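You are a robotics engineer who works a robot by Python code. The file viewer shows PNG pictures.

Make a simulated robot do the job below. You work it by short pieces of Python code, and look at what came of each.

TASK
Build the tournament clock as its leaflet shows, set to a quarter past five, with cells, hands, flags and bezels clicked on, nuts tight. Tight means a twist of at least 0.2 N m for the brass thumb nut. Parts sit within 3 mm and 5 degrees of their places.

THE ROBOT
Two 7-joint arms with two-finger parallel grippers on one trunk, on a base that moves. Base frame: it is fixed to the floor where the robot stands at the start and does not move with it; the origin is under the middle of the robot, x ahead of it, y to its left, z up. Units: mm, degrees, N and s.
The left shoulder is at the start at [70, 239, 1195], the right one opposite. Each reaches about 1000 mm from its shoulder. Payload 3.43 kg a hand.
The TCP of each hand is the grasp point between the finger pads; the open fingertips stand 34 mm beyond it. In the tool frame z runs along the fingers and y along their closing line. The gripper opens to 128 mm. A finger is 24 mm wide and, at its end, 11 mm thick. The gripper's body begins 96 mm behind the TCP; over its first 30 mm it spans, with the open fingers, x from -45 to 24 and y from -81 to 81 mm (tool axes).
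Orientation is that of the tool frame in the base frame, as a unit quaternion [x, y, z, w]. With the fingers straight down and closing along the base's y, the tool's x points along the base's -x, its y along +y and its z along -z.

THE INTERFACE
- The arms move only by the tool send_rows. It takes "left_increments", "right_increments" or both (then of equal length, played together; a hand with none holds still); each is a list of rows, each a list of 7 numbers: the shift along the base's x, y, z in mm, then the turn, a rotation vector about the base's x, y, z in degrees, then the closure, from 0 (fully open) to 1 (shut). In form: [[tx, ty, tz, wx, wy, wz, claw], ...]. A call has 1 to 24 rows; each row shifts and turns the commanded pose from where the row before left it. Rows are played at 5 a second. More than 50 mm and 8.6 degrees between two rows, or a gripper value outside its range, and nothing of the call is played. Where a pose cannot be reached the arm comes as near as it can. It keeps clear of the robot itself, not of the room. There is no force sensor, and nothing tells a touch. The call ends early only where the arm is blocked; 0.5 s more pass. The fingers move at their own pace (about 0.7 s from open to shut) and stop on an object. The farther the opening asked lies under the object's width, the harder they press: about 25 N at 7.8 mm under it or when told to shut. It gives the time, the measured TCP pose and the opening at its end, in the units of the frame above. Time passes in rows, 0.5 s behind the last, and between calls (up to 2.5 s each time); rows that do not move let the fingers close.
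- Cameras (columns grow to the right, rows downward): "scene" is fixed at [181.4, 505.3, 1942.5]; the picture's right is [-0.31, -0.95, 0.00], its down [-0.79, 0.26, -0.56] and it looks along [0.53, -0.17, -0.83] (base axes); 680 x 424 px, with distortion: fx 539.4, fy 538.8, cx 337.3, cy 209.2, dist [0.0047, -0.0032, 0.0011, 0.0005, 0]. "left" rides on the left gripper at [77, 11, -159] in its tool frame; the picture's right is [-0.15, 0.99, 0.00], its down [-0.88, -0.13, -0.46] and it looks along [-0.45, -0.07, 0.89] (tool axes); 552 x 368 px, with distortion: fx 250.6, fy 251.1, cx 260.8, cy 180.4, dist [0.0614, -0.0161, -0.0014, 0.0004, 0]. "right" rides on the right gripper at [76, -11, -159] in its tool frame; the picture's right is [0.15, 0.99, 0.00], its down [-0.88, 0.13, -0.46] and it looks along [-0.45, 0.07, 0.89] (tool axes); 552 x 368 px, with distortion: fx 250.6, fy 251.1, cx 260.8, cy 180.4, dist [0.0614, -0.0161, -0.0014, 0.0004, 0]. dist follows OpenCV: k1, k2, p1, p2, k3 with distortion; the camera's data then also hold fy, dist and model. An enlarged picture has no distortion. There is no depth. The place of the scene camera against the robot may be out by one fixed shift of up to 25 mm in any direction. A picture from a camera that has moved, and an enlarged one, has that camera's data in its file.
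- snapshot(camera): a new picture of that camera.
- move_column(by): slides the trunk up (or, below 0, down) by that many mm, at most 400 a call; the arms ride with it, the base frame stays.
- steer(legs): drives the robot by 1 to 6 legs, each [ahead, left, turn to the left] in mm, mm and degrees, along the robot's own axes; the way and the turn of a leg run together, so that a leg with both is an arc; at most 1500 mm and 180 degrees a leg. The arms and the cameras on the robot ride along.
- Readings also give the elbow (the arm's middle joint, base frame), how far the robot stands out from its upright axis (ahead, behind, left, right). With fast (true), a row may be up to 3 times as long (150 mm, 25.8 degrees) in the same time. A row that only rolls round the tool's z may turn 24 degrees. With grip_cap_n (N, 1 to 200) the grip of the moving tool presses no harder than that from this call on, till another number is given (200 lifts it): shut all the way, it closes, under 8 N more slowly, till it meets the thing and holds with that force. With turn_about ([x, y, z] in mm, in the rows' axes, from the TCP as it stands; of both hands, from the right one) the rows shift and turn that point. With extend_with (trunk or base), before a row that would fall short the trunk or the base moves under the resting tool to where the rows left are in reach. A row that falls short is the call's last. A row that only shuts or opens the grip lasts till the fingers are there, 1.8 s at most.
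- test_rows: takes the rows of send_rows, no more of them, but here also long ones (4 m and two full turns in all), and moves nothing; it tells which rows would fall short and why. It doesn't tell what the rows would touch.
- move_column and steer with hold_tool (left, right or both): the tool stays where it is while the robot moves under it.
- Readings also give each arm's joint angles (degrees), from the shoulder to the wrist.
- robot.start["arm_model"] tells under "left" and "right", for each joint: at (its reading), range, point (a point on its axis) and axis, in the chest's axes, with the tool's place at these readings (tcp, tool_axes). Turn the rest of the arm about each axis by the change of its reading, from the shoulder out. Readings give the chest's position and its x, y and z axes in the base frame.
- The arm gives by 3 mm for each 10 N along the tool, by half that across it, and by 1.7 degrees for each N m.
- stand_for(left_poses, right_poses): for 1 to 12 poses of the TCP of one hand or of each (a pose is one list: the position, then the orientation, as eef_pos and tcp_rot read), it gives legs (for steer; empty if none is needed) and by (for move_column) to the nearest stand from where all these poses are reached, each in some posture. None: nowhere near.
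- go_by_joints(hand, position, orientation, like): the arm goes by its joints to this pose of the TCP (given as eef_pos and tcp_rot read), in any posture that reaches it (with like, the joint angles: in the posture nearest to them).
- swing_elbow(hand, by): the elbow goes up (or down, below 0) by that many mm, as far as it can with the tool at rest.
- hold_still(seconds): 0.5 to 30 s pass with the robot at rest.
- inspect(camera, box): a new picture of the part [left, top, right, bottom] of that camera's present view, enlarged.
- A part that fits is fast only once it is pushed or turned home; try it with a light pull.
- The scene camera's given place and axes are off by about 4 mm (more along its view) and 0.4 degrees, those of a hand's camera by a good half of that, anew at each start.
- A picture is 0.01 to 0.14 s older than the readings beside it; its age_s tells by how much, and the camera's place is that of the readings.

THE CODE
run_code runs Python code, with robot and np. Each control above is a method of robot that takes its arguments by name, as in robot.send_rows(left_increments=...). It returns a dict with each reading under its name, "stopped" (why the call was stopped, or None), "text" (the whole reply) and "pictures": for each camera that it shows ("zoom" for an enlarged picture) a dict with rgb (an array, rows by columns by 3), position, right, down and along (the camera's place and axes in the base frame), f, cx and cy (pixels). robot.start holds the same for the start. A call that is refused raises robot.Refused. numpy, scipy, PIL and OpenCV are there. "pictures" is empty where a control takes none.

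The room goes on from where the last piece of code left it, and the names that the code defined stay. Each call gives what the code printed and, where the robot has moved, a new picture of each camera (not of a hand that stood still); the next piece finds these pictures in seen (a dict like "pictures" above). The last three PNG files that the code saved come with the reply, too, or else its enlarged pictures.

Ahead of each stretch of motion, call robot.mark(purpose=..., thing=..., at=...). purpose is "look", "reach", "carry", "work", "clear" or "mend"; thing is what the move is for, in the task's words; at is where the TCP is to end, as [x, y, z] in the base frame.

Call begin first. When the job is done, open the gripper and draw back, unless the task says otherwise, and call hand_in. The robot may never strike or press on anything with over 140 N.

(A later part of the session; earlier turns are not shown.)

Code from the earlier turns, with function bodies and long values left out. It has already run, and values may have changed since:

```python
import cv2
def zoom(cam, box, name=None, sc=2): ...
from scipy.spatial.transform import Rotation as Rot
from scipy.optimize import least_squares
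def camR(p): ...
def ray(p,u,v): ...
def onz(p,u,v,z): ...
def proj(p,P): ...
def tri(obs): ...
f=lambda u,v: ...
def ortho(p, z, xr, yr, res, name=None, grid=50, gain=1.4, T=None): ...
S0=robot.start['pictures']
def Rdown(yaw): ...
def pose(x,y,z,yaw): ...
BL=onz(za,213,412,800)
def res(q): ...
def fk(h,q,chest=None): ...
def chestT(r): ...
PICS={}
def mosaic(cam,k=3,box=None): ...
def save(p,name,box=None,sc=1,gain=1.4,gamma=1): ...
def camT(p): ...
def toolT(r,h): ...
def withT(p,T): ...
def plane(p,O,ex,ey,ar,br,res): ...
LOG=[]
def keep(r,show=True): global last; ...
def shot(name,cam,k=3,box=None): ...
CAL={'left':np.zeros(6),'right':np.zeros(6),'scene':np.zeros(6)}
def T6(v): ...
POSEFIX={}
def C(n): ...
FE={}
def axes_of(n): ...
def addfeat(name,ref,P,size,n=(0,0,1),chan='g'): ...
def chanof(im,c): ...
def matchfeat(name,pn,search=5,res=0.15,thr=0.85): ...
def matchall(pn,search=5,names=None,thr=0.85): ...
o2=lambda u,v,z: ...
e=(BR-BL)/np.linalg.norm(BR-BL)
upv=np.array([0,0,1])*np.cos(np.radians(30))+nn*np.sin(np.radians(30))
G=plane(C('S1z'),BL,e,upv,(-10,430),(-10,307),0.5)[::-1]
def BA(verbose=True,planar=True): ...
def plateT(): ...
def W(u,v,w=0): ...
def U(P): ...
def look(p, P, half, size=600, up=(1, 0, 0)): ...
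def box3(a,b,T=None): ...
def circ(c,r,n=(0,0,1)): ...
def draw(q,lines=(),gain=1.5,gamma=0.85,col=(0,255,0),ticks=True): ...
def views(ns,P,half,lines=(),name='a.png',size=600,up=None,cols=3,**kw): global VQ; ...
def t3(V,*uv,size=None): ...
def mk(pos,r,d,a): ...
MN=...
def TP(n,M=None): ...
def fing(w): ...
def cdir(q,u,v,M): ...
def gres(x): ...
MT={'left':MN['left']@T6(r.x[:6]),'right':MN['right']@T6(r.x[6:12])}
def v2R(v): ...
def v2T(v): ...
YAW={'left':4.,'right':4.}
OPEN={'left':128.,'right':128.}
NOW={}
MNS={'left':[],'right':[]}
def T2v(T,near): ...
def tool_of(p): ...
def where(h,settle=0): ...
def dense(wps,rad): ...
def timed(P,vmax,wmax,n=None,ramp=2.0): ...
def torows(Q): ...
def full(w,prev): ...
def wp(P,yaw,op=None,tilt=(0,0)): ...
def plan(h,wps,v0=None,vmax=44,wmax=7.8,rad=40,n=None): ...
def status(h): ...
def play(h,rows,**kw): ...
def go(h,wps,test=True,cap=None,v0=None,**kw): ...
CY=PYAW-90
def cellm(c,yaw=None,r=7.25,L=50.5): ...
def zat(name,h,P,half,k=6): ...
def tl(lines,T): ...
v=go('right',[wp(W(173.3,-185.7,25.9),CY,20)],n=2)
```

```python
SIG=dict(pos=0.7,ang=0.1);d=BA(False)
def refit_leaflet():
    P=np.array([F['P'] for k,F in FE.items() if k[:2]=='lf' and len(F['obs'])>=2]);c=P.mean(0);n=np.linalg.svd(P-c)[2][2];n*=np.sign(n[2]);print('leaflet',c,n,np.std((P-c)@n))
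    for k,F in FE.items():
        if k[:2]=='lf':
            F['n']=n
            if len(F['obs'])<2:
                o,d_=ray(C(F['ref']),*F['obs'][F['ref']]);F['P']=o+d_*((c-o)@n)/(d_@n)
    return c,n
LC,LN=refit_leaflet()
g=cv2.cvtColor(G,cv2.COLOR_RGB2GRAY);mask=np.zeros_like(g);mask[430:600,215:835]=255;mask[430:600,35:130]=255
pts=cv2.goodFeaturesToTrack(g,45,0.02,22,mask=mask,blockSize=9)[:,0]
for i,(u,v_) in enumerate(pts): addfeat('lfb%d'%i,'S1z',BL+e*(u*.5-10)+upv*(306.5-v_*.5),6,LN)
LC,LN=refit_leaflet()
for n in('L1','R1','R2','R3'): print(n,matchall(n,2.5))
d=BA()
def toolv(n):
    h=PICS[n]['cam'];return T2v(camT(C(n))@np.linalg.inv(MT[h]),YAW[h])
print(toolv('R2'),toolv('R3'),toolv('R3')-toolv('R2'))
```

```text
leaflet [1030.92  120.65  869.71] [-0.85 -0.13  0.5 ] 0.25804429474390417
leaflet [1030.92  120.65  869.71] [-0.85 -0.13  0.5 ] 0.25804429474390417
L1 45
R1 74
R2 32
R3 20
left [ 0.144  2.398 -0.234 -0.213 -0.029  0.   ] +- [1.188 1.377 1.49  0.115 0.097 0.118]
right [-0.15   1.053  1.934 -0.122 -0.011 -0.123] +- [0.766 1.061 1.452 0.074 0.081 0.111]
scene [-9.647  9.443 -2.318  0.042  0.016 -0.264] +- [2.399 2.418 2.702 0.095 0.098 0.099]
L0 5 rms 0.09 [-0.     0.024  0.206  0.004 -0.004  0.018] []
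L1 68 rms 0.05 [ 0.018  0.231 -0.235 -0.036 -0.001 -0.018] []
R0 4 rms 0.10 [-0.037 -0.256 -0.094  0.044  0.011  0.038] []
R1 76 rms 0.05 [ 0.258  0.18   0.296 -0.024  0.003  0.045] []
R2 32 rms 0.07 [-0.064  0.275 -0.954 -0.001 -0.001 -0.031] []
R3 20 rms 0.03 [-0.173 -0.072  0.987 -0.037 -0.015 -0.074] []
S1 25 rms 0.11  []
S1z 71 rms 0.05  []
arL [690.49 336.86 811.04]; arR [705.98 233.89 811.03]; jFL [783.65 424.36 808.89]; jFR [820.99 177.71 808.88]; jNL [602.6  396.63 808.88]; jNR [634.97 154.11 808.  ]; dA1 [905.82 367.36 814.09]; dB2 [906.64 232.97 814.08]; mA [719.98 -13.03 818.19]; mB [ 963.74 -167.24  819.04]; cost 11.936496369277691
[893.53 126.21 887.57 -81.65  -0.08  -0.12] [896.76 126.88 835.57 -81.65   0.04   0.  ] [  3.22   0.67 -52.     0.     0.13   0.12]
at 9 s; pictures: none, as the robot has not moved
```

```python
PT,PYAW=plateT()
for a,b in(('L0f','L0'),('R0f','R0'),('R1z','R1'),('L1z','L1'),('R2z','R2')): POSEFIX[a]=POSEFIX[b]
def edgepts(p,A,B,out,chan,span=2.0,step=4,res=0.05,check=None,ming=10):
    A=np.array(A,float);B=np.array(B,float);L=np.linalg.norm(B-A);ex=(B-A)/L;out=np.array(out,float);R=[];H,W_=p['rgb'].shape[:2]
    for s in np.arange(step/2,L-step/2+1e-6,step):
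        P=A+ex*s
        if (P-p['position'])@p['along']<20: continue
        uv=proj(p,[P-out*span-ex,P+out*span+ex,P+out*span-ex,P-out*span+ex])
        if uv.min()<3 or uv[:,0].max()>W_-4 or uv[:,1].max()>H-4: continue
        im=plane(p,P,out,ex,(-span,span+res/2),(-1,1.01),res).astype(np.float32)
        if im.sum(2).min()<3: continue
        pr=im.mean(0);c=chan(pr);g_=-np.gradient(cv2.GaussianBlur(c[None],(0,0),0.12/res)[0])/res
        i=int(np.argmax(g_[6:-6]))+6
        if g_[i]<ming or i<=7 or i>=len(g_)-8: continue
        if check is not None and not check(pr[max(0,i-16):max(1,i-8)].mean(0),pr[i+7:i+16].mean(0)): continue
        j0=i;j1=i
        while j0>0 and g_[j0-1]>g_[i]*.5: j0-=1
        while j1<len(g_)-1 and g_[j1+1]>g_[i]*.5: j1+=1
        w=g_[j0:j1+1]-g_[i]*.5;t=(np.arange(j0,j1+1)*w).sum()/w.sum()*res-span
        R.append((P,t,proj(p,P+out*t),g_[i]))
    return R
wood=lambda pr:pr[...,0]-pr[...,2]
iswood=lambda a,b:0.17<(a[0]-a[2])/(a[0]+a[2]+1)<0.45 and 0.72<a[1]/a[0]<0.92 and a[0]>45
PL=dict(near=-68.,far=100.,left=115.,right=-115.)
def plate_edges():
    n,f,l,r=PL['near'],PL['far'],PL['left'],PL['right'];eu,ev=PT[:3,0],PT[:3,1]
    return dict(near=(W(n,r),W(n,l),-eu),far=(W(f,r),W(f,l),eu),left=(W(n,l),W(f,l),ev),right=(W(n,r),W(f,r),-ev))
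print([U(FE[k]['P']) for k in('jFL','jFR','jNL','arL','arR')])
for it,sp in enumerate((6,2)):
  for k,(A,B,o) in plate_edges().items():
    al=[]
    for n in('L0f','R0f','L1z','R1z','R1','S1p','R2','R3'):
        R=edgepts(C(n),A,B,o,wood,span=sp,check=iswood)
        if len(R)>3:
            t=np.array([r[1] for r in R]);sil=(C(n)['position']-A)@o<0;al+=[np.median(t)]*(3 if sil else 1)
            if it: print(k,n,len(R),'sil' if sil else '   ','%.2f  ends %.2f %.2f'%(np.median(t),np.median(t[:4]),np.median(t[-4:])))
    PL[k]+=np.median(al)*(1 if k in('far','left') else -1)
print(PL)
```

```text
[array([105.26, 124.63,  -2.15]), array([ 105.26, -124.83,   -2.15]), array([-77.91, 124.32,  -2.15]), array([ 0.05, 52.06,  0.  ]), array([ -0.05, -52.06,  -0.  ])]
near L0f 48     -0.02  ends 0.11 -0.04
near R0f 51     -0.12  ends -0.22 -0.05
near S1p 10     0.58  ends 0.54 0.60
far L0f 40 sil -0.20  ends -0.21 -0.14
far R0f 5 sil -0.04  ends -0.04 -0.10
far L1z 51 sil 0.30  ends 0.55 0.60
far R1z 45 sil 0.11  ends 0.29 0.20
far R1 43 sil 0.03  ends 0.32 0.23
far S1p 42 sil -0.61  ends -0.42 -0.60
far R3 5     0.54  ends 0.53 0.55
left L0f 42 sil 0.44  ends 0.66 0.66
left R0f 38 sil 0.00  ends 0.01 0.12
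left L1z 18 sil 0.58  ends 0.53 0.75
left R1z 20 sil -0.19  ends -0.24 -0.06
left R1 19 sil -0.27  ends -0.32 -0.12
left S1p 4     0.76  ends 0.76 0.76
right L0f 28 sil -0.30  ends -0.33 -0.11
right R0f 7     0.16  ends 0.16 0.15
right L1z 29 sil -0.34  ends -0.33 -0.28
right R1z 37     0.41  ends 0.42 0.35
right R1 34     0.51  ends 0.53 0.41
right S1p 40 sil 0.03  ends 0.23 0.07
right R2 34 sil 0.08  ends 0.08 0.49
right R3 22 sil -0.03  ends -0.03 0.38
{'near': np.float64(-71.37433147960006), 'far': np.float64(98.48051824774025), 'left': np.float64(117.35609871596667), 'right': np.float64(-118.13040932669436)}
at 9 s; pictures: none, as the robot has not moved
```

```python
PL['w']=-0.7
def plate_edges():
    n,f,l,r,w=PL['near'],PL['far'],PL['left'],PL['right'],PL['w'];eu,ev=PT[:3,0],PT[:3,1]
    return dict(near=(W(n,r,w),W(n,l,w),-eu),far=(W(f,r,w),W(f,l,w),eu),left=(W(n,l,w),W(f,l,w),ev),right=(W(n,r,w),W(f,r,w),-ev))
def fit_plate(names):
    rows=[];ts=[];ks=['near','far','left','right']
    for k,(A,B,o) in plate_edges().items():
        for n in names:
            p=C(n)
            for P,t,uv,g_ in edgepts(p,A,B,o,wood,check=iswood):
                d_=P-p['position'];row=np.zeros(6);row[ks.index(k)]=1;row[4]=(d_@o)/-d_[2];row[5]=np.cross([0,0,1],P-W(13,0))@o*np.pi/180
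                rows.append(row);ts.append(t)
    A=np.array(rows);ts=np.array(ts);r=least_squares(lambda x:(A@x-ts)/0.1,np.zeros(6),loss='cauchy');x=r.x
    print('plate fit',x,np.median(np.abs(A@x-ts)),len(ts))
    PL['near']-=x[0];PL['far']+=x[1];PL['left']+=x[2];PL['right']-=x[3];PL['w']+=x[4];print({k:round(float(v),2) for k,v in PL.items()})
for i in range(2): fit_plate(['L0f','R0f','L1z','R1z','S1p','R2','R3'])
EDGES=[]  # extra landmarks: (A,B,out,chan,check)
CNT=[0];HIST=[];LOC={}
def pnp(n,verbose=True,use_plate=True,prior=(0.8,0.1),search=4):
    p0=PICS[n];h=p0['cam'];T0=camT(p0)@T6(CAL[h]);x=POSEFIX.get(n,np.zeros(6))
    for it in range(2):
        POSEFIX[n]=x;matchall(n,search if it==0 else 1.5,thr=0.88)
        ks=[k for k in FE if n in FE[k]['obs'] and len(FE[k]['obs'])>=3 or (n in FE[k]['obs'] and FE[k].get('fixed'))]
        P=np.array([FE[k]['P'] for k in ks]).reshape(-1,3);uv=np.array([FE[k]['obs'][n] for k in ks]).reshape(-1,2)
        wt=np.array([0.5 if k[:2]=='lf' else 1. for k in ks]);E=[]
        ed=([(A,B,o,wood,iswood) for A,B,o in plate_edges().values()] if use_plate else [])+EDGES
        for A,B,o,ch,ck in ed:
            for Pe,t,q,g_ in edgepts(C(n),A,B,o,ch,span=3 if it==0 else 1.5,check=ck,step=5): E.append((Pe,(B-A)/np.linalg.norm(B-A),[(q[0]-p0['cx'])/p0['f'],(q[1]-p0['cy'])/p0['f'],1]))
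        EP,ED,EQ=[np.array([e_[i] for e_ in E]).reshape(-1,3) for i in range(3)]
        def res(x):
            T=T0@T6(x);c=(P-T[:3,3])@T[:3,:3]
            r1=((c[:,:2]/c[:,2:]-(uv-[p0['cx'],p0['cy']])/p0['f'])*c[:,2:]*wt[:,None]).ravel()/0.08
            nn_=np.cross(EQ@T[:3,:3].T,ED);nn_/=np.linalg.norm(nn_,axis=1)[:,None]+1e-12
            return np.r_[r1,((EP-T[:3,3])*nn_).sum(1)/0.2,x/np.repeat(prior,3)]
        r=least_squares(res,x,loss='soft_l1');x=r.x
    POSEFIX[n]=x;cov=np.linalg.inv(r.jac.T@r.jac);tip=np.linalg.inv(MT[h])@[0,0,34,1]
    J=np.stack([((T0@T6(x+1e-3*np.eye(6)[i])@tip)-(T0@T6(x)@tip))[:3]/1e-3 for i in range(6)],1)
    if verbose: print(n,'pts',len(ks),'edge',len(E),'fix',x,'res %.2f'%np.sqrt(np.mean(r.fun**2)),'tip sd',np.sqrt(np.diag(J@cov@J.T)))
    return toolv(n)
def loc(h,k=3,box=(0,0,552,250),**kw):
    CNT[0]+=1;n='%s_%d'%(h[0],CNT[0]);shot(n,h,k,list(box));v=pnp(n,**kw);LOC[h]=(n,v,last['time']);YAW[h]=v[3]
    print(n,'tool',v,'plate',U(v[:3]),'yaw rel %.2f'%(v[3]-PYAW));return v
def same(n,h): POSEFIX[n]=POSEFIX[LOC[h][0]];return n
def step(h,wps,v0=None,doloc=True,**kw):
    if v0 is None: v0=LOC[h][1] if h in LOC and LOC[h] is not None else where(h)
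    Q=plan(h,wps,v0=v0,**{k:kw[k] for k in kw if k in('vmax','wmax','rad','n')})
    rows=torows(Q)
    if kw.get('test',True):
        t=robot.test_rows(**{h+'_increments':torows(Q[np.unique(np.linspace(0,len(Q)-1,min(len(Q),25)).round().astype(int))])})['text']
        if 'every row is in reach' not in t: print('NOT MOVED:',t);return None
    rows+=[[0]*6+[rows[-1][6] if c is None else c] for c in kw.get('then',[])]
    play(h,rows,**({'grip_cap_n':kw['cap']} if 'cap' in kw else {}));YAW[h]=Q[-1,3];LOC[h]=None
    vr=status(h);MNS[h].append(np.linalg.inv(toolT(last,h))@camT(NOW[h]))
    if doloc:
        v=loc(h,**kw.get('lk',{}));print(len(rows),'rows; step',Q[-1,:6]-Q[0,:6],'miss',v-Q[-1,:6]);HIST.append((h,Q[0],Q[-1],v,last));return v
    return vr
v=loc('right')
v=step('right',[wp(W(173.3,-185.7,25.9),CY,17)],n=1,then=[1.0],cap=25)
```

```text
plate fit [-0.27  0.24  0.59  0.06  0.05  0.  ] 0.08438553925814667 616
{'near': -71.1, 'far': 98.72, 'left': 117.94, 'right': -118.19, 'w': -0.65}
plate fit [-0.   -0.   -0.   -0.    0.01  0.  ] 0.08801761965632796 616
{'near': -71.1, 'far': 98.72, 'left': 117.94, 'right': -118.19, 'w': -0.65}
r_1 pts 20 edge 21 fix [-0.22 -0.02  1.   -0.02 -0.   -0.08] res 0.44 tip sd [0.05 0.03 0.1 ]
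r_1 tool [896.75 126.86 835.56 -81.64   0.06  -0.  ] plate [ 172.55 -186.45   24.53] yaw rel -90.25
right at [897.34 127.21 837.51 -81.2   -0.01   0.13] plate [ 173.18 -186.18   26.47] open 13.2 elbow [833.1, -165.1, 1239.1] q [98.5, 0.9, -121.5, 86.8, -78.3, 59.3, -14.3]
r_2 pts 20 edge 23 fix [ 0.5  -0.6  -0.28  0.    0.02  0.02] res 0.42 tip sd [0.05 0.03 0.1 ]
r_2 tool [897.67 128.02 837.48 -81.21  -0.     0.1 ] plate [ 173.64 -185.43   26.44] yaw rel -89.82
2 rows; step [ 0.63  0.85  1.37  0.21 -0.06  0.  ] miss [ 0.29  0.31  0.54  0.22 -0.    0.1 ]
at 10 s; pictures: scene, right, 282_zoom.png, 283_zoom.png, 284_zoom.png
```

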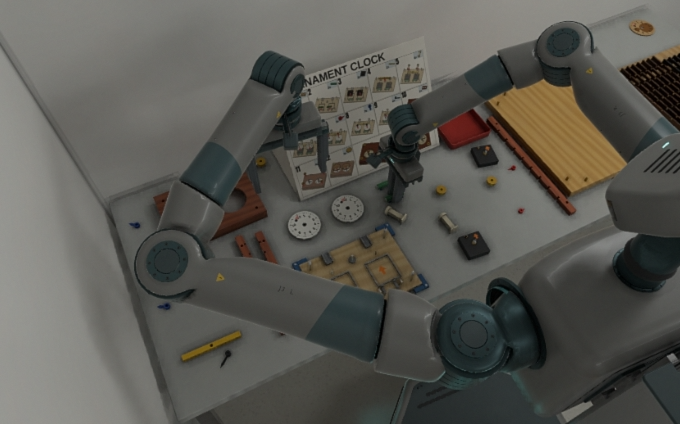

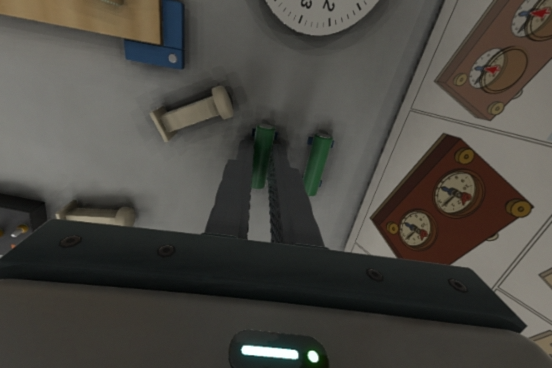

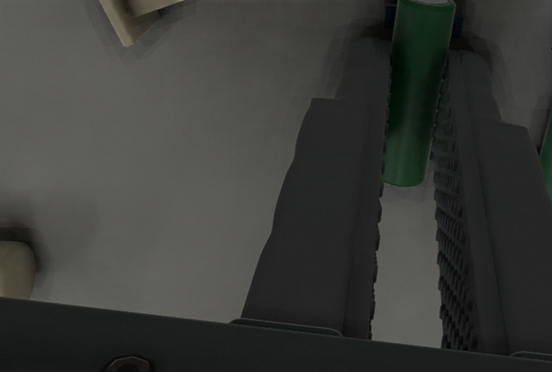

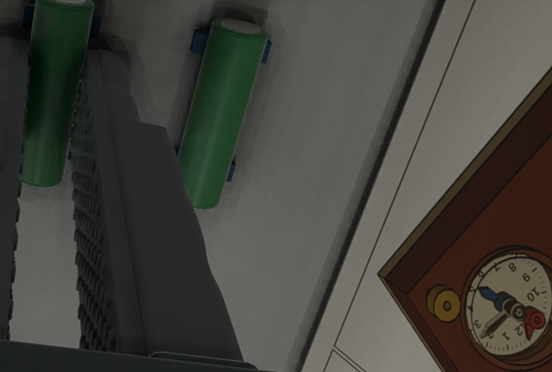

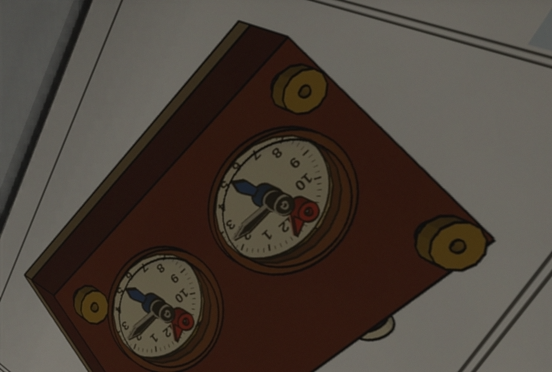

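```python
def zt(name,h,Pt,half,k=6):
    # zoom on a point given in the tool frame
    p=dict(NOW[h]);uv=proj(withT(p,MT[h]),Pt);D=(np.array(Pt)-MT[h][:3,3])@MT[h][:3,2];hp=half/D*p['f']*1.15
    hw=max(hp,552/k/2);hh=max(hp,368/k/2);x0=np.clip(uv[0]-hw,0,552-2*hw);y0=np.clip(uv[1]-hh,0,368-2*hh)
    shot(name,h,k,[x0,y0,x0+2*hw,y0+2*hh])
    if LOC.get(h): same(name,h)
    return withT(PICS[name],MT[h])
def cellT(x,y,z,L=50.5,r=7.25): return circ([x+L/2,y,z],5,(1,0,0))+circ([x+L/2-1,y,z],r,(1,0,0))+circ([x-L/2+1,y,z],r,(1,0,0))
q=zt('t','right',[0,0,30],30)
Tt=v2T(LOC['right'][1]);c=np.linalg.inv(Tt)@np.r_[W(173.3,-185.75,-4.6),1];print(c)
V=views([q],[0,0,30],30,cellT(c[0],0,c[2]),size=900,up=(1,0,0))
```

```text
[-0.32 -0.28 31.04  1.  ]
at 10 s; pictures: a.png
```

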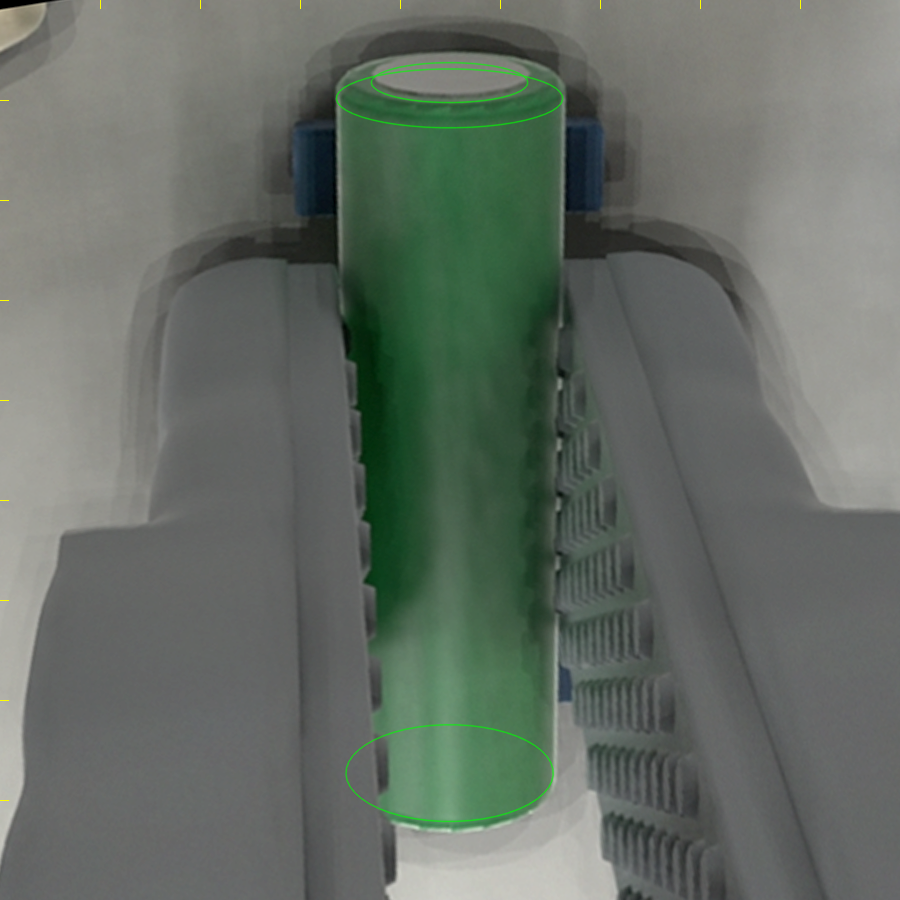

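```python
CY=PYAW-90
robot.mark(purpose="carry",thing="cell",at=list(W(-48.6,44.7,40)))
v=step('right',[wp(W(173.5,-185.5,118),CY),wp(W(-48.6,44.7,118),CY),wp(W(-48.6,44.7,60),CY)],rad=45)
```

```text
right at [641.31 321.96 872.01 -81.67   0.07  -0.15] plate [-50.81  44.69  60.98] open 13.2 elbow [769.1, 9.4, 1147.4] q [83.5, -23.3, -98.5, 90.7, -96.5, 84.0, 20.6]
r_3 pts 12 edge 68 fix [ 1.85 -0.03 -0.45 -0.1  -0.02 -0.04] res 0.59 tip sd [0.05 0.05 0.16]
r_3 tool [643.04 322.42 872.54 -81.64  -0.04  -0.15] plate [-49.03  44.89  61.51] yaw rel -90.25
12 rows; step [-254.18  194.27   33.56   -0.18    0.     -0.1 ] miss [-0.45  0.12  1.51 -0.25 -0.04 -0.15]
at 13 s; pictures: scene, right, 300_zoom.png, 301_zoom.png, 302_zoom.png
```

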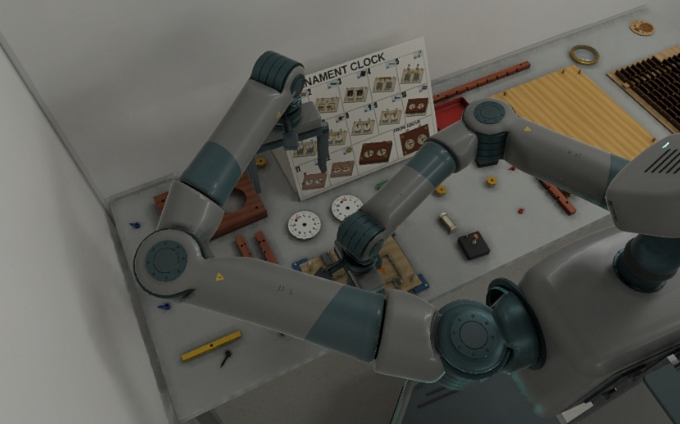

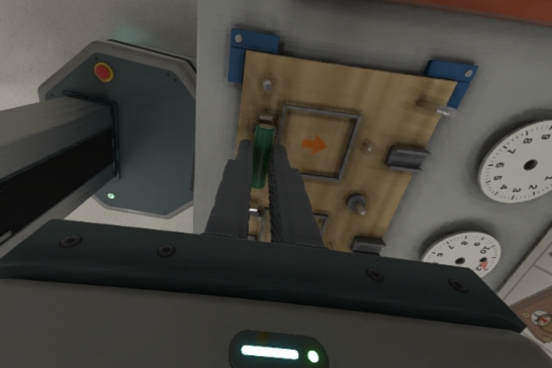

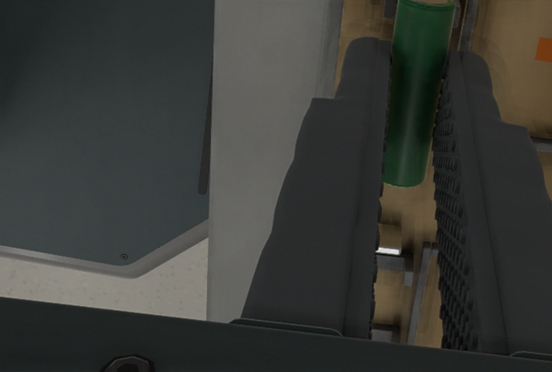

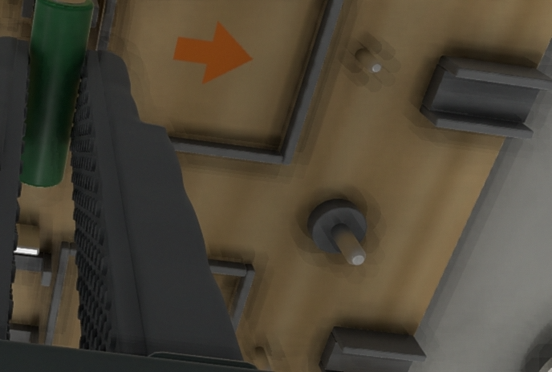

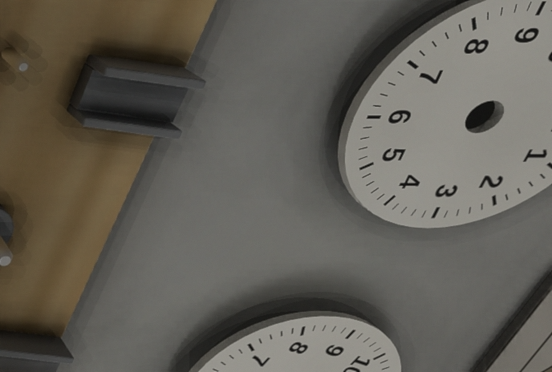

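```python
SIG=dict(pos=0.9,ang=0.08)
ALIAS={'L0f':'L0','R0f':'R0','R1z':'R1','L1z':'L1','R2z':'R2'}
def same(n,h): ALIAS[n]=LOC[h][0];POSEFIX[n]=POSEFIX[LOC[h][0]];return n
def update(verbose=True):
    global PT,PYAW
    d=BA(verbose);PT,PYAW=plateT()
    for a,b in ALIAS.items(): POSEFIX[a]=POSEFIX[b]
update()
fit_plate(['L0f','R0f','L1z','R1z','S1p','R2','R3','r_3'])
v=pnp('r_3');LOC['right']=('r_3',v,0);print(U(v[:3]))
def holder(u,v):
    L=[]
    for s in(-1,1):
        L+=box3([u-5,v+s*27.6-1.5,-0.7],[u+5,v+s*27.6+1.5,13.6],PT)
        for t in(-1,1): L+=box3([u+t*9.1-1.5,v+s*16-3,-0.7],[u+t*9.1+1.5,v+s*16+3,11.2],PT)
    return L
zat('t','right',W(-48.6,44.7,10),45);same('t','right')
V=views(['t','L0f','R0f'],W(-48.6,55,7),25,holder(-48.6,44.7),size=640)
q=zt('t2','right',[0,0,30],30);V=views([q],[0,0,30],30,cellT(0.1,0,31),size=700,up=(1,0,0),name='b.png')
```

```text
left [ 0.237  1.689 -0.563 -0.239 -0.013 -0.031] +- [1.126 1.307 1.49  0.103 0.087 0.106]
right [-0.224  0.646  1.773 -0.142  0.031 -0.163] +- [0.773 1.016 1.441 0.059 0.071 0.099]
scene [-9.149 10.217 -3.007  0.057 -0.012 -0.291] +- [2.24  2.245 2.464 0.087 0.089 0.09 ]
L0 5 rms 0.09 [-0.059 -0.036  0.183  0.004 -0.006  0.016] []
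L1 68 rms 0.05 [ 0.107  0.358 -0.298 -0.027  0.005 -0.019] []
R0 4 rms 0.13 [-0.212 -0.399 -0.184  0.033 -0.     0.039] []
R1 76 rms 0.05 [ 0.428  0.389  0.281 -0.014 -0.015  0.05 ] []
R2 32 rms 0.08 [-0.345  0.357 -0.998  0.015 -0.008 -0.016] []
R3 20 rms 0.04 [-0.471  0.003  0.975 -0.018 -0.013 -0.055] []
S1 25 rms 0.11  []
S1z 71 rms 0.05  []
r_1 20 rms 0.03 [-0.467  0.004  0.982 -0.02  -0.014 -0.055] []
r_2 20 rms 0.03 [ 0.259 -0.543 -0.31   0.012  0.008  0.035] []
r_3 12 rms 0.04 [ 0.811  0.305 -0.311 -0.022  0.047 -0.015] []
arL [689.95 337.09 810.94]; arR [705.54 234.07 810.94]; jFL [783.11 424.65 808.85]; jFR [820.63 177.94 808.85]; jNL [601.91 396.85 808.85]; jNR [634.97 154.11 808.  ]; dA1 [905.35 367.71 814.08]; dB2 [906.26 233.28 814.05]; mA [719.71 -12.94 818.09]; mB [ 963.66 -167.02  819.01]; cost 14.403220524115877
plate fit [ 0.09  0.01 -0.02  0.07  0.03  0.02] 0.09044826898630912 708
{'near': -71.19, 'far': 98.73, 'left': 117.92, 'right': -118.26, 'w': -0.62}
r_3 pts 12 edge 68 fix [ 1.2   0.14 -0.39 -0.07 -0.01 -0.03] res 0.43 tip sd [0.04 0.05 0.15]
[-49.14  44.87  61.56]
at 13 s; pictures: a.png, b.png
```

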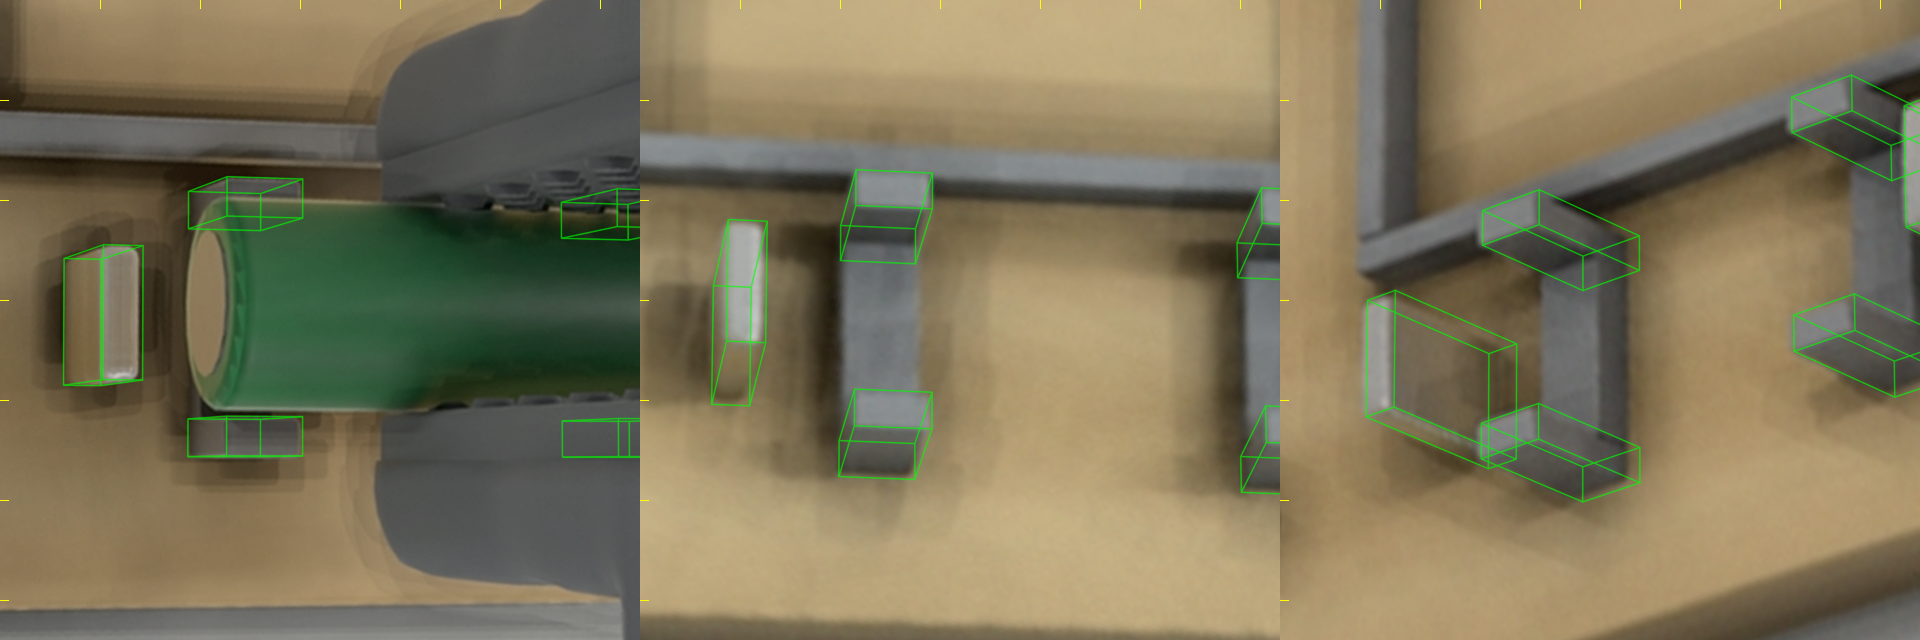

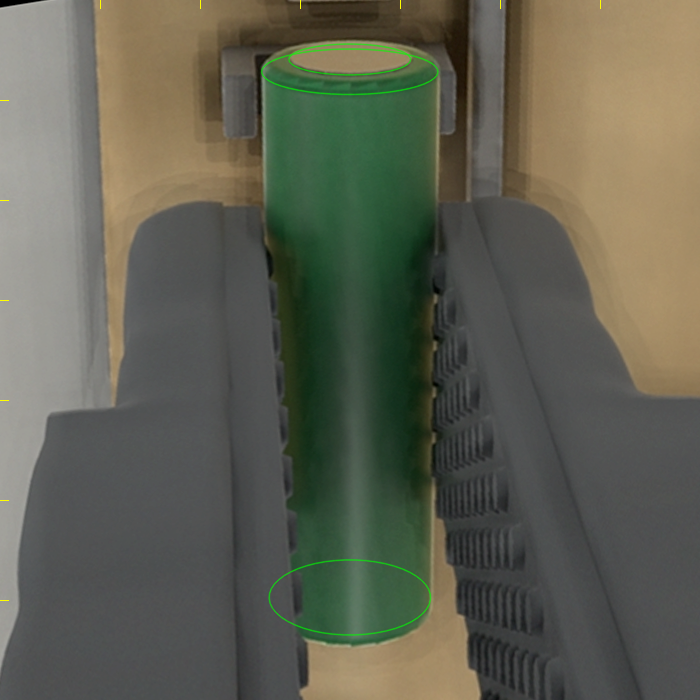

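```python
CY=PYAW-90
v=step('right',[wp(W(-48.55,44.8,47),CY)],vmax=8)
```

```text
right at [642.84 323.33 858.46 -81.02  -0.18  -0.08] plate [-48.6   45.57  47.52] open 13.2 elbow [769.6, 11.3, 1140.6] q [82.3, -23.5, -100.0, 89.7, -97.4, 83.0, 19.6]
r_4 pts 9 edge 72 fix [ 0.56 -0.2   1.61  0.03 -0.01  0.01] res 0.41 tip sd [0.04 0.04 0.15]
r_4 tool [643.49 323.02 856.9  -81.04  -0.15  -0.06] plate [-48.01  45.17  45.96] yaw rel -89.68
4 rows; step [  0.59   0.02 -14.56   0.25   0.02   0.18] miss [ 0.48  0.45 -1.04  0.32 -0.15 -0.06]
at 14 s; pictures: scene, right, 324_zoom.png, 325_zoom.png, 326_zoom.png
```

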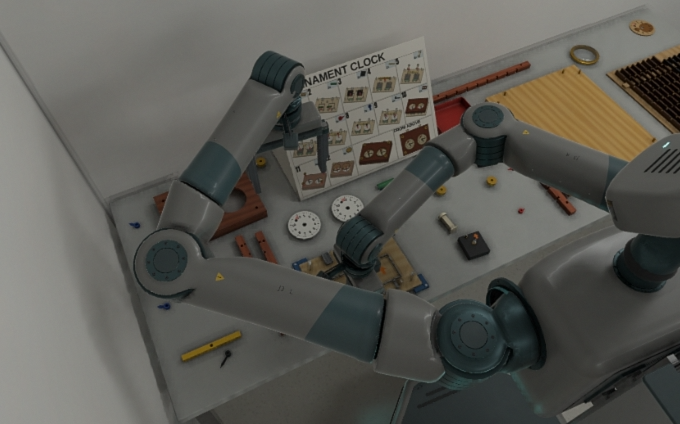

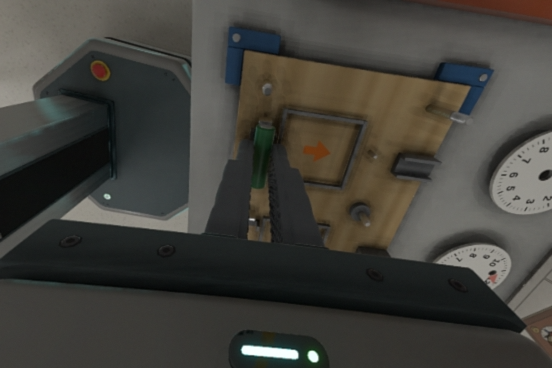

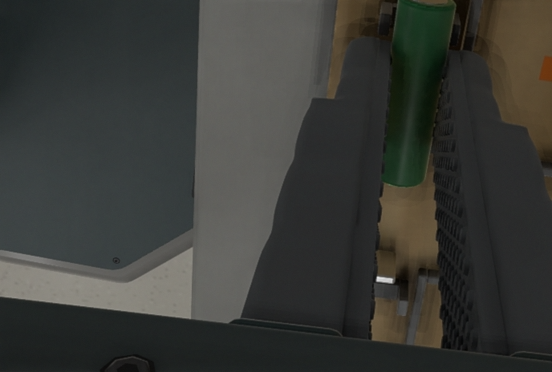

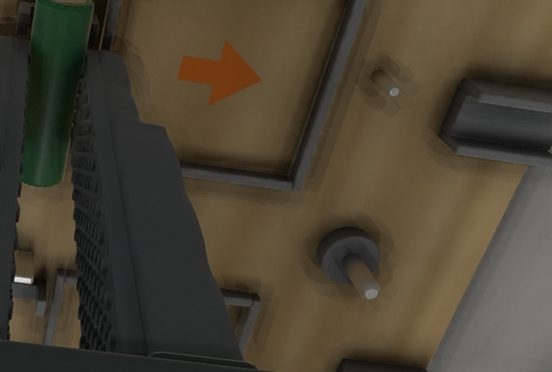

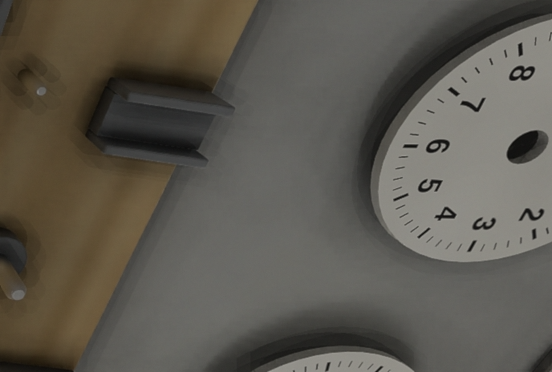

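```python
EST={}
def step(h,wps,doloc=True,g=0.5,contact=False,quiet=False,**kw):
    v0=EST[h] if EST.get(h) is not None else where(h)
    Q=plan(h,wps,v0=v0,**{k:kw[k] for k in kw if k in('vmax','wmax','rad','n')})
    rows=torows(Q)
    if kw.get('test',True):
        t=robot.test_rows(**{h+'_increments':torows(Q[np.unique(np.linspace(0,len(Q)-1,min(len(Q),25)).round().astype(int))])})['text']
        if 'every row is in reach' not in t: print('NOT MOVED:',t);return None
    rows=[[0]*6+[c] for c in kw.get('first',[])]+rows
    rows+=[[0]*6+[rows[-1][6] if c is None else c] for c in kw.get('then',[])]
    r=play(h,rows,**({'grip_cap_n':kw['cap']} if 'cap' in kw else {}));YAW[h]=Q[-1,3];LOC[h]=None
    v=status(h);MNS[h].append(np.linalg.inv(toolT(last,h))@camT(NOW[h]))
    if doloc: v=loc(h,**kw.get('lk',{}))
    else: g=min(g,0.25)
    miss=v-Q[-1,:6];EST[h]=Q[-1,:6]+(0 if contact else g)*miss
    if r['stopped']: EST[h]=None
    print(len(rows),'rows; miss(plate axes)',np.r_[miss[:3]@PT[:3,:3],miss[3:]]);HIST.append((h,Q[0],Q[-1],v,last))
    if quiet: save(NOW[h],'z.png')
    return v
EST['right']=HIST[-1][2][:6]+0.6*(HIST[-1][3]-HIST[-1][2][:6])
robot.mark(purpose="work",thing="cell",at=list(W(-48.6,44.7,40)))
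v=step('right',[wp(W(-48.55,44.8,37),CY)],vmax=3.5,contact=True)
q=zt('t2','right',[0,0,30],34);V=views([q],[0,0,30],34,cellT(0.1,0,31),size=700,up=(1,0,0),name='b.png')
```

```text
right at [642.2  321.98 849.06 -81.03  -0.23  -0.17] plate [-49.44  44.34  38.12] open 13.2 elbow [767.2, 10.9, 1137.2] q [81.8, -23.5, -100.7, 89.6, -97.9, 82.5, 19.6]
r_5 pts 8 edge 73 fix [ 0.21  1.55 -0.34  0.25  0.15 -0.05] res 1.17 tip sd [0.05 0.05 0.18]
r_5 tool [642.98 321.68 849.74 -80.92   0.05  -0.2 ] plate [-48.71  43.93  38.8 ] yaw rel -89.57
5 rows; miss(plate axes) [-0.16 -0.87  1.8   0.43  0.05 -0.2 ]
at 16 s; pictures: scene, right, b.png
```

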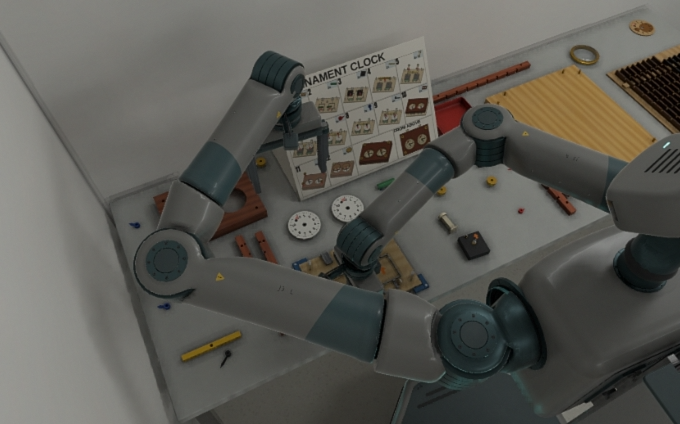

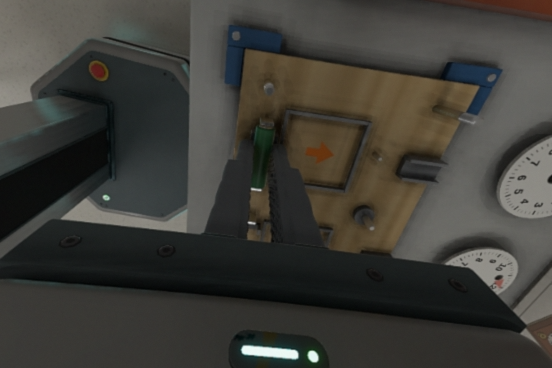

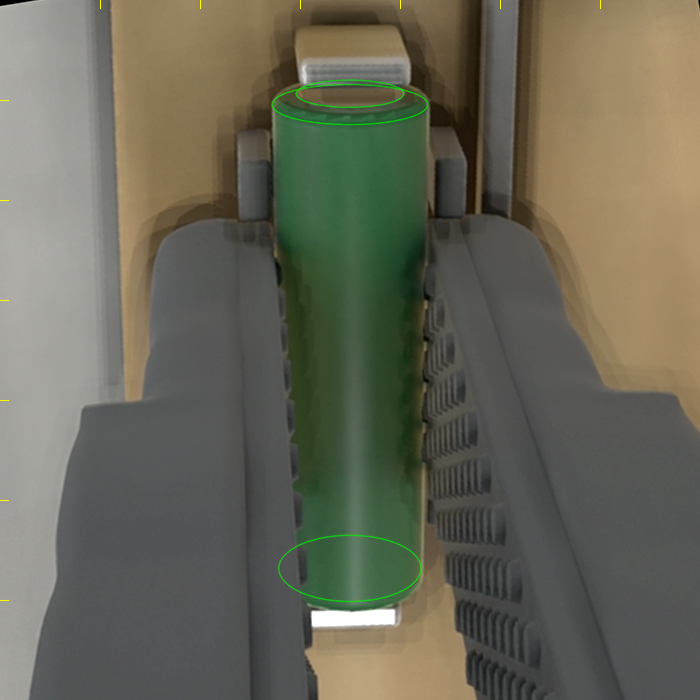

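```python
def diag(n):
    p=C(n)
    for k,F in FE.items():
        if n in F['obs'] and k[:2]!='lf': print(k,(U(onz(p,*F['obs'][n],F['P'][2]))-U(F['P']))[:2],end='; ')
    print()
    for k,(A,B,o) in plate_edges().items():
        R=edgepts(p,A,B,o,wood,check=iswood)
        if R: t=np.array([r[1] for r in R]);print(k,len(t),'%.2f %.2f %.2f'%(np.median(t[:5]),np.median(t),np.median(t[-5:])),end='; ')
    print()
for n in('r_3','r_4','r_5'): diag(n)
```

```text
dA2 [-0.   -0.01]; dA3 [ 0.01 -0.  ]; dA4 [0.02 0.01]; dA5 [-0.    0.02]; dA6 [0.   0.01]; dA7 [-0.   -0.01]; dA8 [-0.01 -0.03]; dB8 [0.05 0.04]; dB9 [0.05 0.03]; jFL [ 0.08 -0.03]; jNL [0.17 0.05]; arL [0.15 0.01]; 
near 22 0.03 0.05 0.06; far 32 -0.09 -0.08 0.02; left 35 0.03 -0.02 -0.02; 
dA3 [0.01 0.02]; dA4 [0.03 0.01]; dA5 [0.02 0.  ]; dA6 [0.01 0.02]; dA7 [-0.   -0.01]; dA8 [-0.03  0.  ]; jFL [ 0.03 -0.06]; jNL [0.16 0.01]; arL [ 0.16 -0.01]; 
near 21 0.05 0.05 0.07; far 32 -0.02 -0.03 0.03; left 37 0.06 -0.01 -0.01; 
dA3 [0.05 0.02]; dA4 [ 0.02 -0.02]; dA5 [-0.01 -0.04]; dA6 [-0.03 -0.04]; dA7 [-0.04 -0.07]; jFL [-0.17 -0.23]; jNL [-0.16 -0.59]; arL [0.19 0.15]; 
near 21 -0.10 -0.05 0.11; far 32 0.04 0.03 0.10; left 41 0.04 0.05 0.23;
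at 16 s; pictures: none, as the robot has not moved
```

```python
PT0=PT.copy();PYAW0=PYAW;PS=np.zeros(3)
def TW(u,v,w=0): return PT0[:3,:3]@np.array([u,v,w],float)+PT0[:3,3]
def TU(P): return (np.asarray(P)-PT0[:3,3])@PT0[:3,:3]
def psT(s): return PT0@T6(np.array([s[0],s[1],0,0,0,s[2]]))
for k in('arL','arR'): FE[k]['pl']=TU(FE[k]['P'])
def setPS(s):
    global PS,PT,PYAW
    PS=np.array(s,float);PT=psT(PS);PYAW=PYAW0+PS[2]
    for F in FE.values():
        if 'pl' in F: F['P']=W(*F['pl'])
PEDGES=[]  # plate-fixed extra edges in plate coordinates: (A,B,out,chan,check)
def pnp(n,verbose=True,use_plate=True,prior=(0.9,0.08),search=4,psig=(0.3,0.3,0.15)):
    p0=PICS[n];h=p0['cam'];T0=camT(p0)@T6(CAL[h]);S0_=PS.copy();x=np.r_[POSEFIX.get(n,np.zeros(6)),PS]
    for it in range(2):
        POSEFIX[n]=x[:6];setPS(x[6:]);matchall(n,search if it==0 else 1.5,thr=0.88)
        ks=[k for k in FE if n in FE[k]['obs'] and (len(FE[k]['obs'])>=3 or FE[k].get('fixed'))]
        isp=np.array(['pl' in FE[k] for k in ks],bool).reshape(-1,1)
        P=np.array([FE[k].get('pl',FE[k]['P']) for k in ks]).reshape(-1,3);uv=np.array([FE[k]['obs'][n] for k in ks]).reshape(-1,2)
        wt=np.array([0.5 if k[:2]=='lf' else 1. for k in ks]);E=[]
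        ed=([(A,B,o,wood,iswood,1) for A,B,o in plate_edges().values()] if use_plate else [])+[(W(*A),W(*B),PT[:3,:3]@o,ch,ck,1) for A,B,o,ch,ck in PEDGES]+[e_+(0,) for e_ in EDGES]
        for A,B,o,ch,ck,pl in ed:
            for Pe,t,q,g_ in edgepts(C(n),A,B,o,ch,span=3 if it==0 else 1.5,check=ck,step=5):
                dd=(B-A)/np.linalg.norm(B-A);E.append((U(Pe) if pl else Pe,dd@PT[:3,:3] if pl else dd,[(q[0]-p0['cx'])/p0['f'],(q[1]-p0['cy'])/p0['f'],1],[pl]*3))
        EP,ED,EQ,EI=[np.array([e_[i] for e_ in E]).reshape(-1,3) for i in range(4)]
        def res(x):
            T=T0@T6(x[:6]);S=psT(x[6:]);c=(np.where(isp,P@S[:3,:3].T+S[:3,3],P)-T[:3,3])@T[:3,:3]
            r1=((c[:,:2]/c[:,2:]-(uv-[p0['cx'],p0['cy']])/p0['f'])*c[:,2:]*wt[:,None]).ravel()/0.08
            ep=np.where(EI,EP@S[:3,:3].T+S[:3,3],EP);ed_=np.where(EI,ED@S[:3,:3].T,ED)
            nn_=np.cross(EQ@T[:3,:3].T,ed_);nn_/=np.linalg.norm(nn_,axis=1)[:,None]+1e-12
            return np.r_[r1,((ep-T[:3,3])*nn_).sum(1)/0.2,x[:6]/np.repeat(prior,3),(x[6:]-S0_)/psig]
        r=least_squares(res,x,loss='soft_l1');x=r.x
    POSEFIX[n]=x[:6];setPS(x[6:]);cov=np.linalg.inv(r.jac.T@r.jac);tip=np.linalg.inv(MT[h])@[0,0,34,1]
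    f=lambda x:np.r_[(np.linalg.inv(psT(x[6:]))@T0@T6(x[:6])@tip)[:3],(T0@T6(x[:6])@tip)[:3]]
    J=np.stack([(f(x+1e-3*np.eye(9)[i])-f(x))/1e-3 for i in range(9)],1)
    if verbose: print(n,'pts',len(ks),'edge',len(E),'fix',x[:6],'PS',PS,'res %.2f'%np.sqrt(np.mean(r.fun**2)),'tip sd (plate,world)',np.sqrt(np.diag(J@cov@J.T)))
    return toolv(n)
v=pnp('r_5');print(U(v[:3]));same('t2','right') if LOC.get('right') else None
v=step('right',[wp(W(-48.55,44.8,42.5),CY)],vmax=3,contact=True,cap=2)
q2=zt('t3','right',[0,0,30],34);V=views([q,q2],[0,0,30],34,cellT(0.1,0,31),size=700,up=(1,0,0),name='b.png')
```

```text
r_5 pts 8 edge 73 fix [ 0.73  0.71 -0.83  0.13  0.02  0.03] PS [ 0.07  0.49 -0.03] res 0.42 tip sd (plate,world) [0.04 0.05 0.16 0.07 0.06 0.16]
[-48.76  44.05  39.01]
right at [643.91 320.78 852.51 -81.26  -0.34   0.08] plate [-48.03  42.38  41.57] open 14.1 elbow [770.6, 10.7, 1137.3] q [82.0, -23.4, -100.4, 89.6, -97.5, 82.8, 19.7]
r_6 pts 8 edge 70 fix [-0.3  -1.31 -0.68  0.1   0.11  0.18] PS [ 0.31  0.43 -0.04] res 1.10 tip sd (plate,world) [0.05 0.06 0.22 0.1  0.06 0.22]
r_6 tool [643.45 322.47 852.38 -81.37  -0.19  -0.07] plate [-48.47  44.16  41.44] yaw rel -89.98
4 rows; miss(plate axes) [ 0.32 -0.69 -1.06 -0.02 -0.19 -0.07]
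at 17 s; pictures: scene, b.png
```

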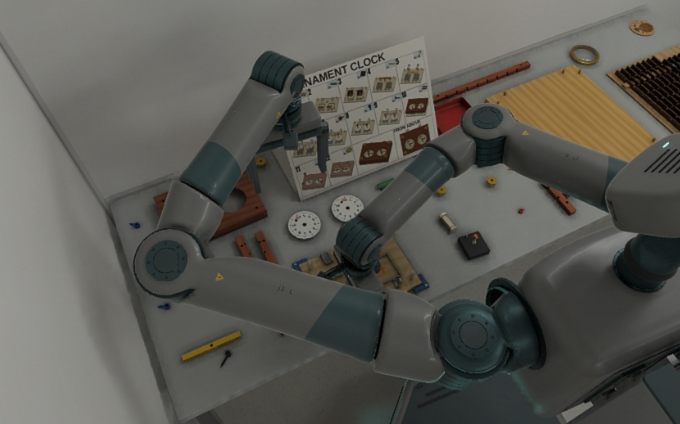

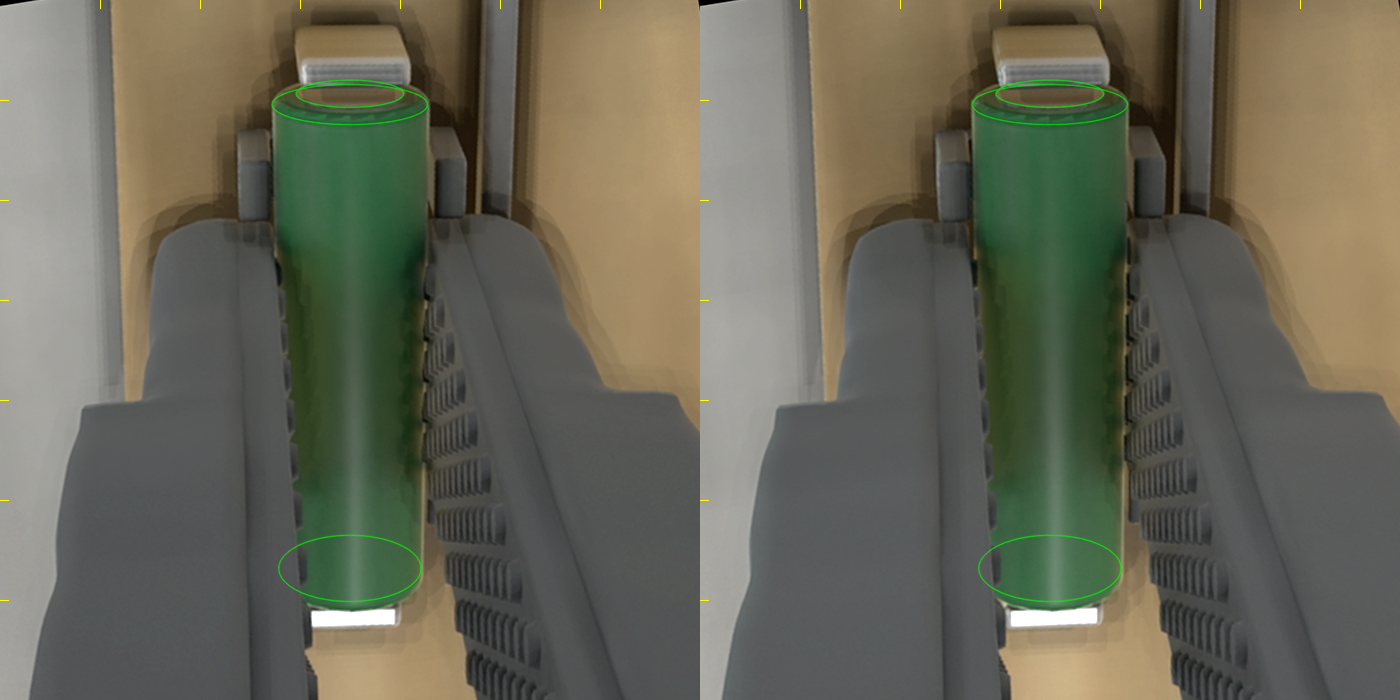

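```python
def strip(n):
    for F in FE.values(): F['obs'].pop(n,None)
strip('r_5');strip('r_6');setPS([0.07,0.49,-0.03])
def seq(h,parts,**kw):
    # several path pieces played as one motion; parts: list of (wps, dict(vmax..)) or ('grip',opening)
    v0=EST[h] if EST.get(h) is not None else where(h);Q=[np.r_[v0[:6],OPEN[h]]]
    for wps,o in parts:
        if wps=='grip': q=Q[-1].copy();q[6]=o;Q.append(q);continue
        L=[Q[-1]]
        for w in wps: L.append(full(w,L[-1]))
        Q+=list(timed(dense(L,o.get('rad',40)),o.get('vmax',44),o.get('wmax',7.8),o.get('n'))[1:])
    return run(h,np.array(Q),**kw)
def run(h,Q,doloc=True,g=0.5,contact=False,test=True,cap=None,lk={},**kw):
    rows=torows(Q)
    if test:
        t=robot.test_rows(**{h+'_increments':torows(Q[np.unique(np.linspace(0,len(Q)-1,min(len(Q),25)).round().astype(int))])})['text']
        if 'every row is in reach' not in t: print('NOT MOVED:',t);return None
    r=play(h,rows,**({} if cap is None else {'grip_cap_n':cap}));YAW[h]=Q[-1,3];LOC[h]=None
    v=status(h);MNS[h].append(np.linalg.inv(toolT(last,h))@camT(NOW[h]))
    if doloc: v=loc(h,**lk)
    else: g=min(g,0.25)
    miss=v-Q[-1,:6];EST[h]=Q[-1,:6]+(0 if contact else g)*miss
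    if r['stopped']: EST[h]=None
    print(len(rows),'rows; miss(plate axes)',np.r_[miss[:3]@PT[:3,:3],miss[3:]]);HIST.append((h,Q[0],Q[-1],v,last))
    return v
CY=PYAW0-90
robot.mark(purpose="clear",thing="cell",at=list(W(-48.5,44.6,60)))
v=seq('right',[([wp(W(-48.55,44.6,40),CY)],dict(n=1)),('grip',20)],doloc=False,contact=True,cap=25)
robot.mark(purpose="reach",thing="cell",at=list(TW(218.3,-185.75,26.4)))
v=seq('right',[([wp(W(-48.55,44.6,112),CY,24),wp(TW(218.3,-185.75,112),CY,30),wp(TW(218.3,-185.75,28),CY,30)],dict(rad=45))])
zat('t','right',TW(218.3,-185.75,-4),32);same('t','right')
V=views(['t'],TW(218.3,-185.75,-4),32,cellm(TW(218.3,-185.75,-4.6),PYAW0,L=50.5),size=700)
```

```text
right at [643.45 321.1  850.55 -81.46  -0.05   0.04] plate [-48.43  42.76  39.61] open 19.7 elbow [769.1, 10.9, 1133.7] q [81.8, -23.3, -100.6, 89.8, -97.8, 82.5, 19.9]
2 rows; miss(plate axes) [ 0.12 -1.84 -0.39 -0.11 -0.05  0.04]
right at [942.29 134.24 839.01 -81.24   0.15   0.02] plate [ 219.04 -186.77   28.06] open 29.8 elbow [831.7, -184.5, 1132.0] q [82.3, 4.3, -97.1, 76.6, -95.9, 80.3, -21.3]
r_7 pts 21 edge 12 fix [-0.02 -1.14 -0.15 -0.01  0.    0.05] PS [0.36 0.39 0.02] res 0.26 tip sd (plate,world) [0.23 0.32 0.08 0.05 0.04 0.08]
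r_7 tool [941.97 135.25 838.63 -81.29   0.15  -0.01] plate [ 218.42 -185.81   27.69] yaw rel -89.95
13 rows; miss(plate axes) [ 0.54  0.4  -0.31  0.06  0.15 -0.01]
at 21 s; pictures: scene, right, a.png
```

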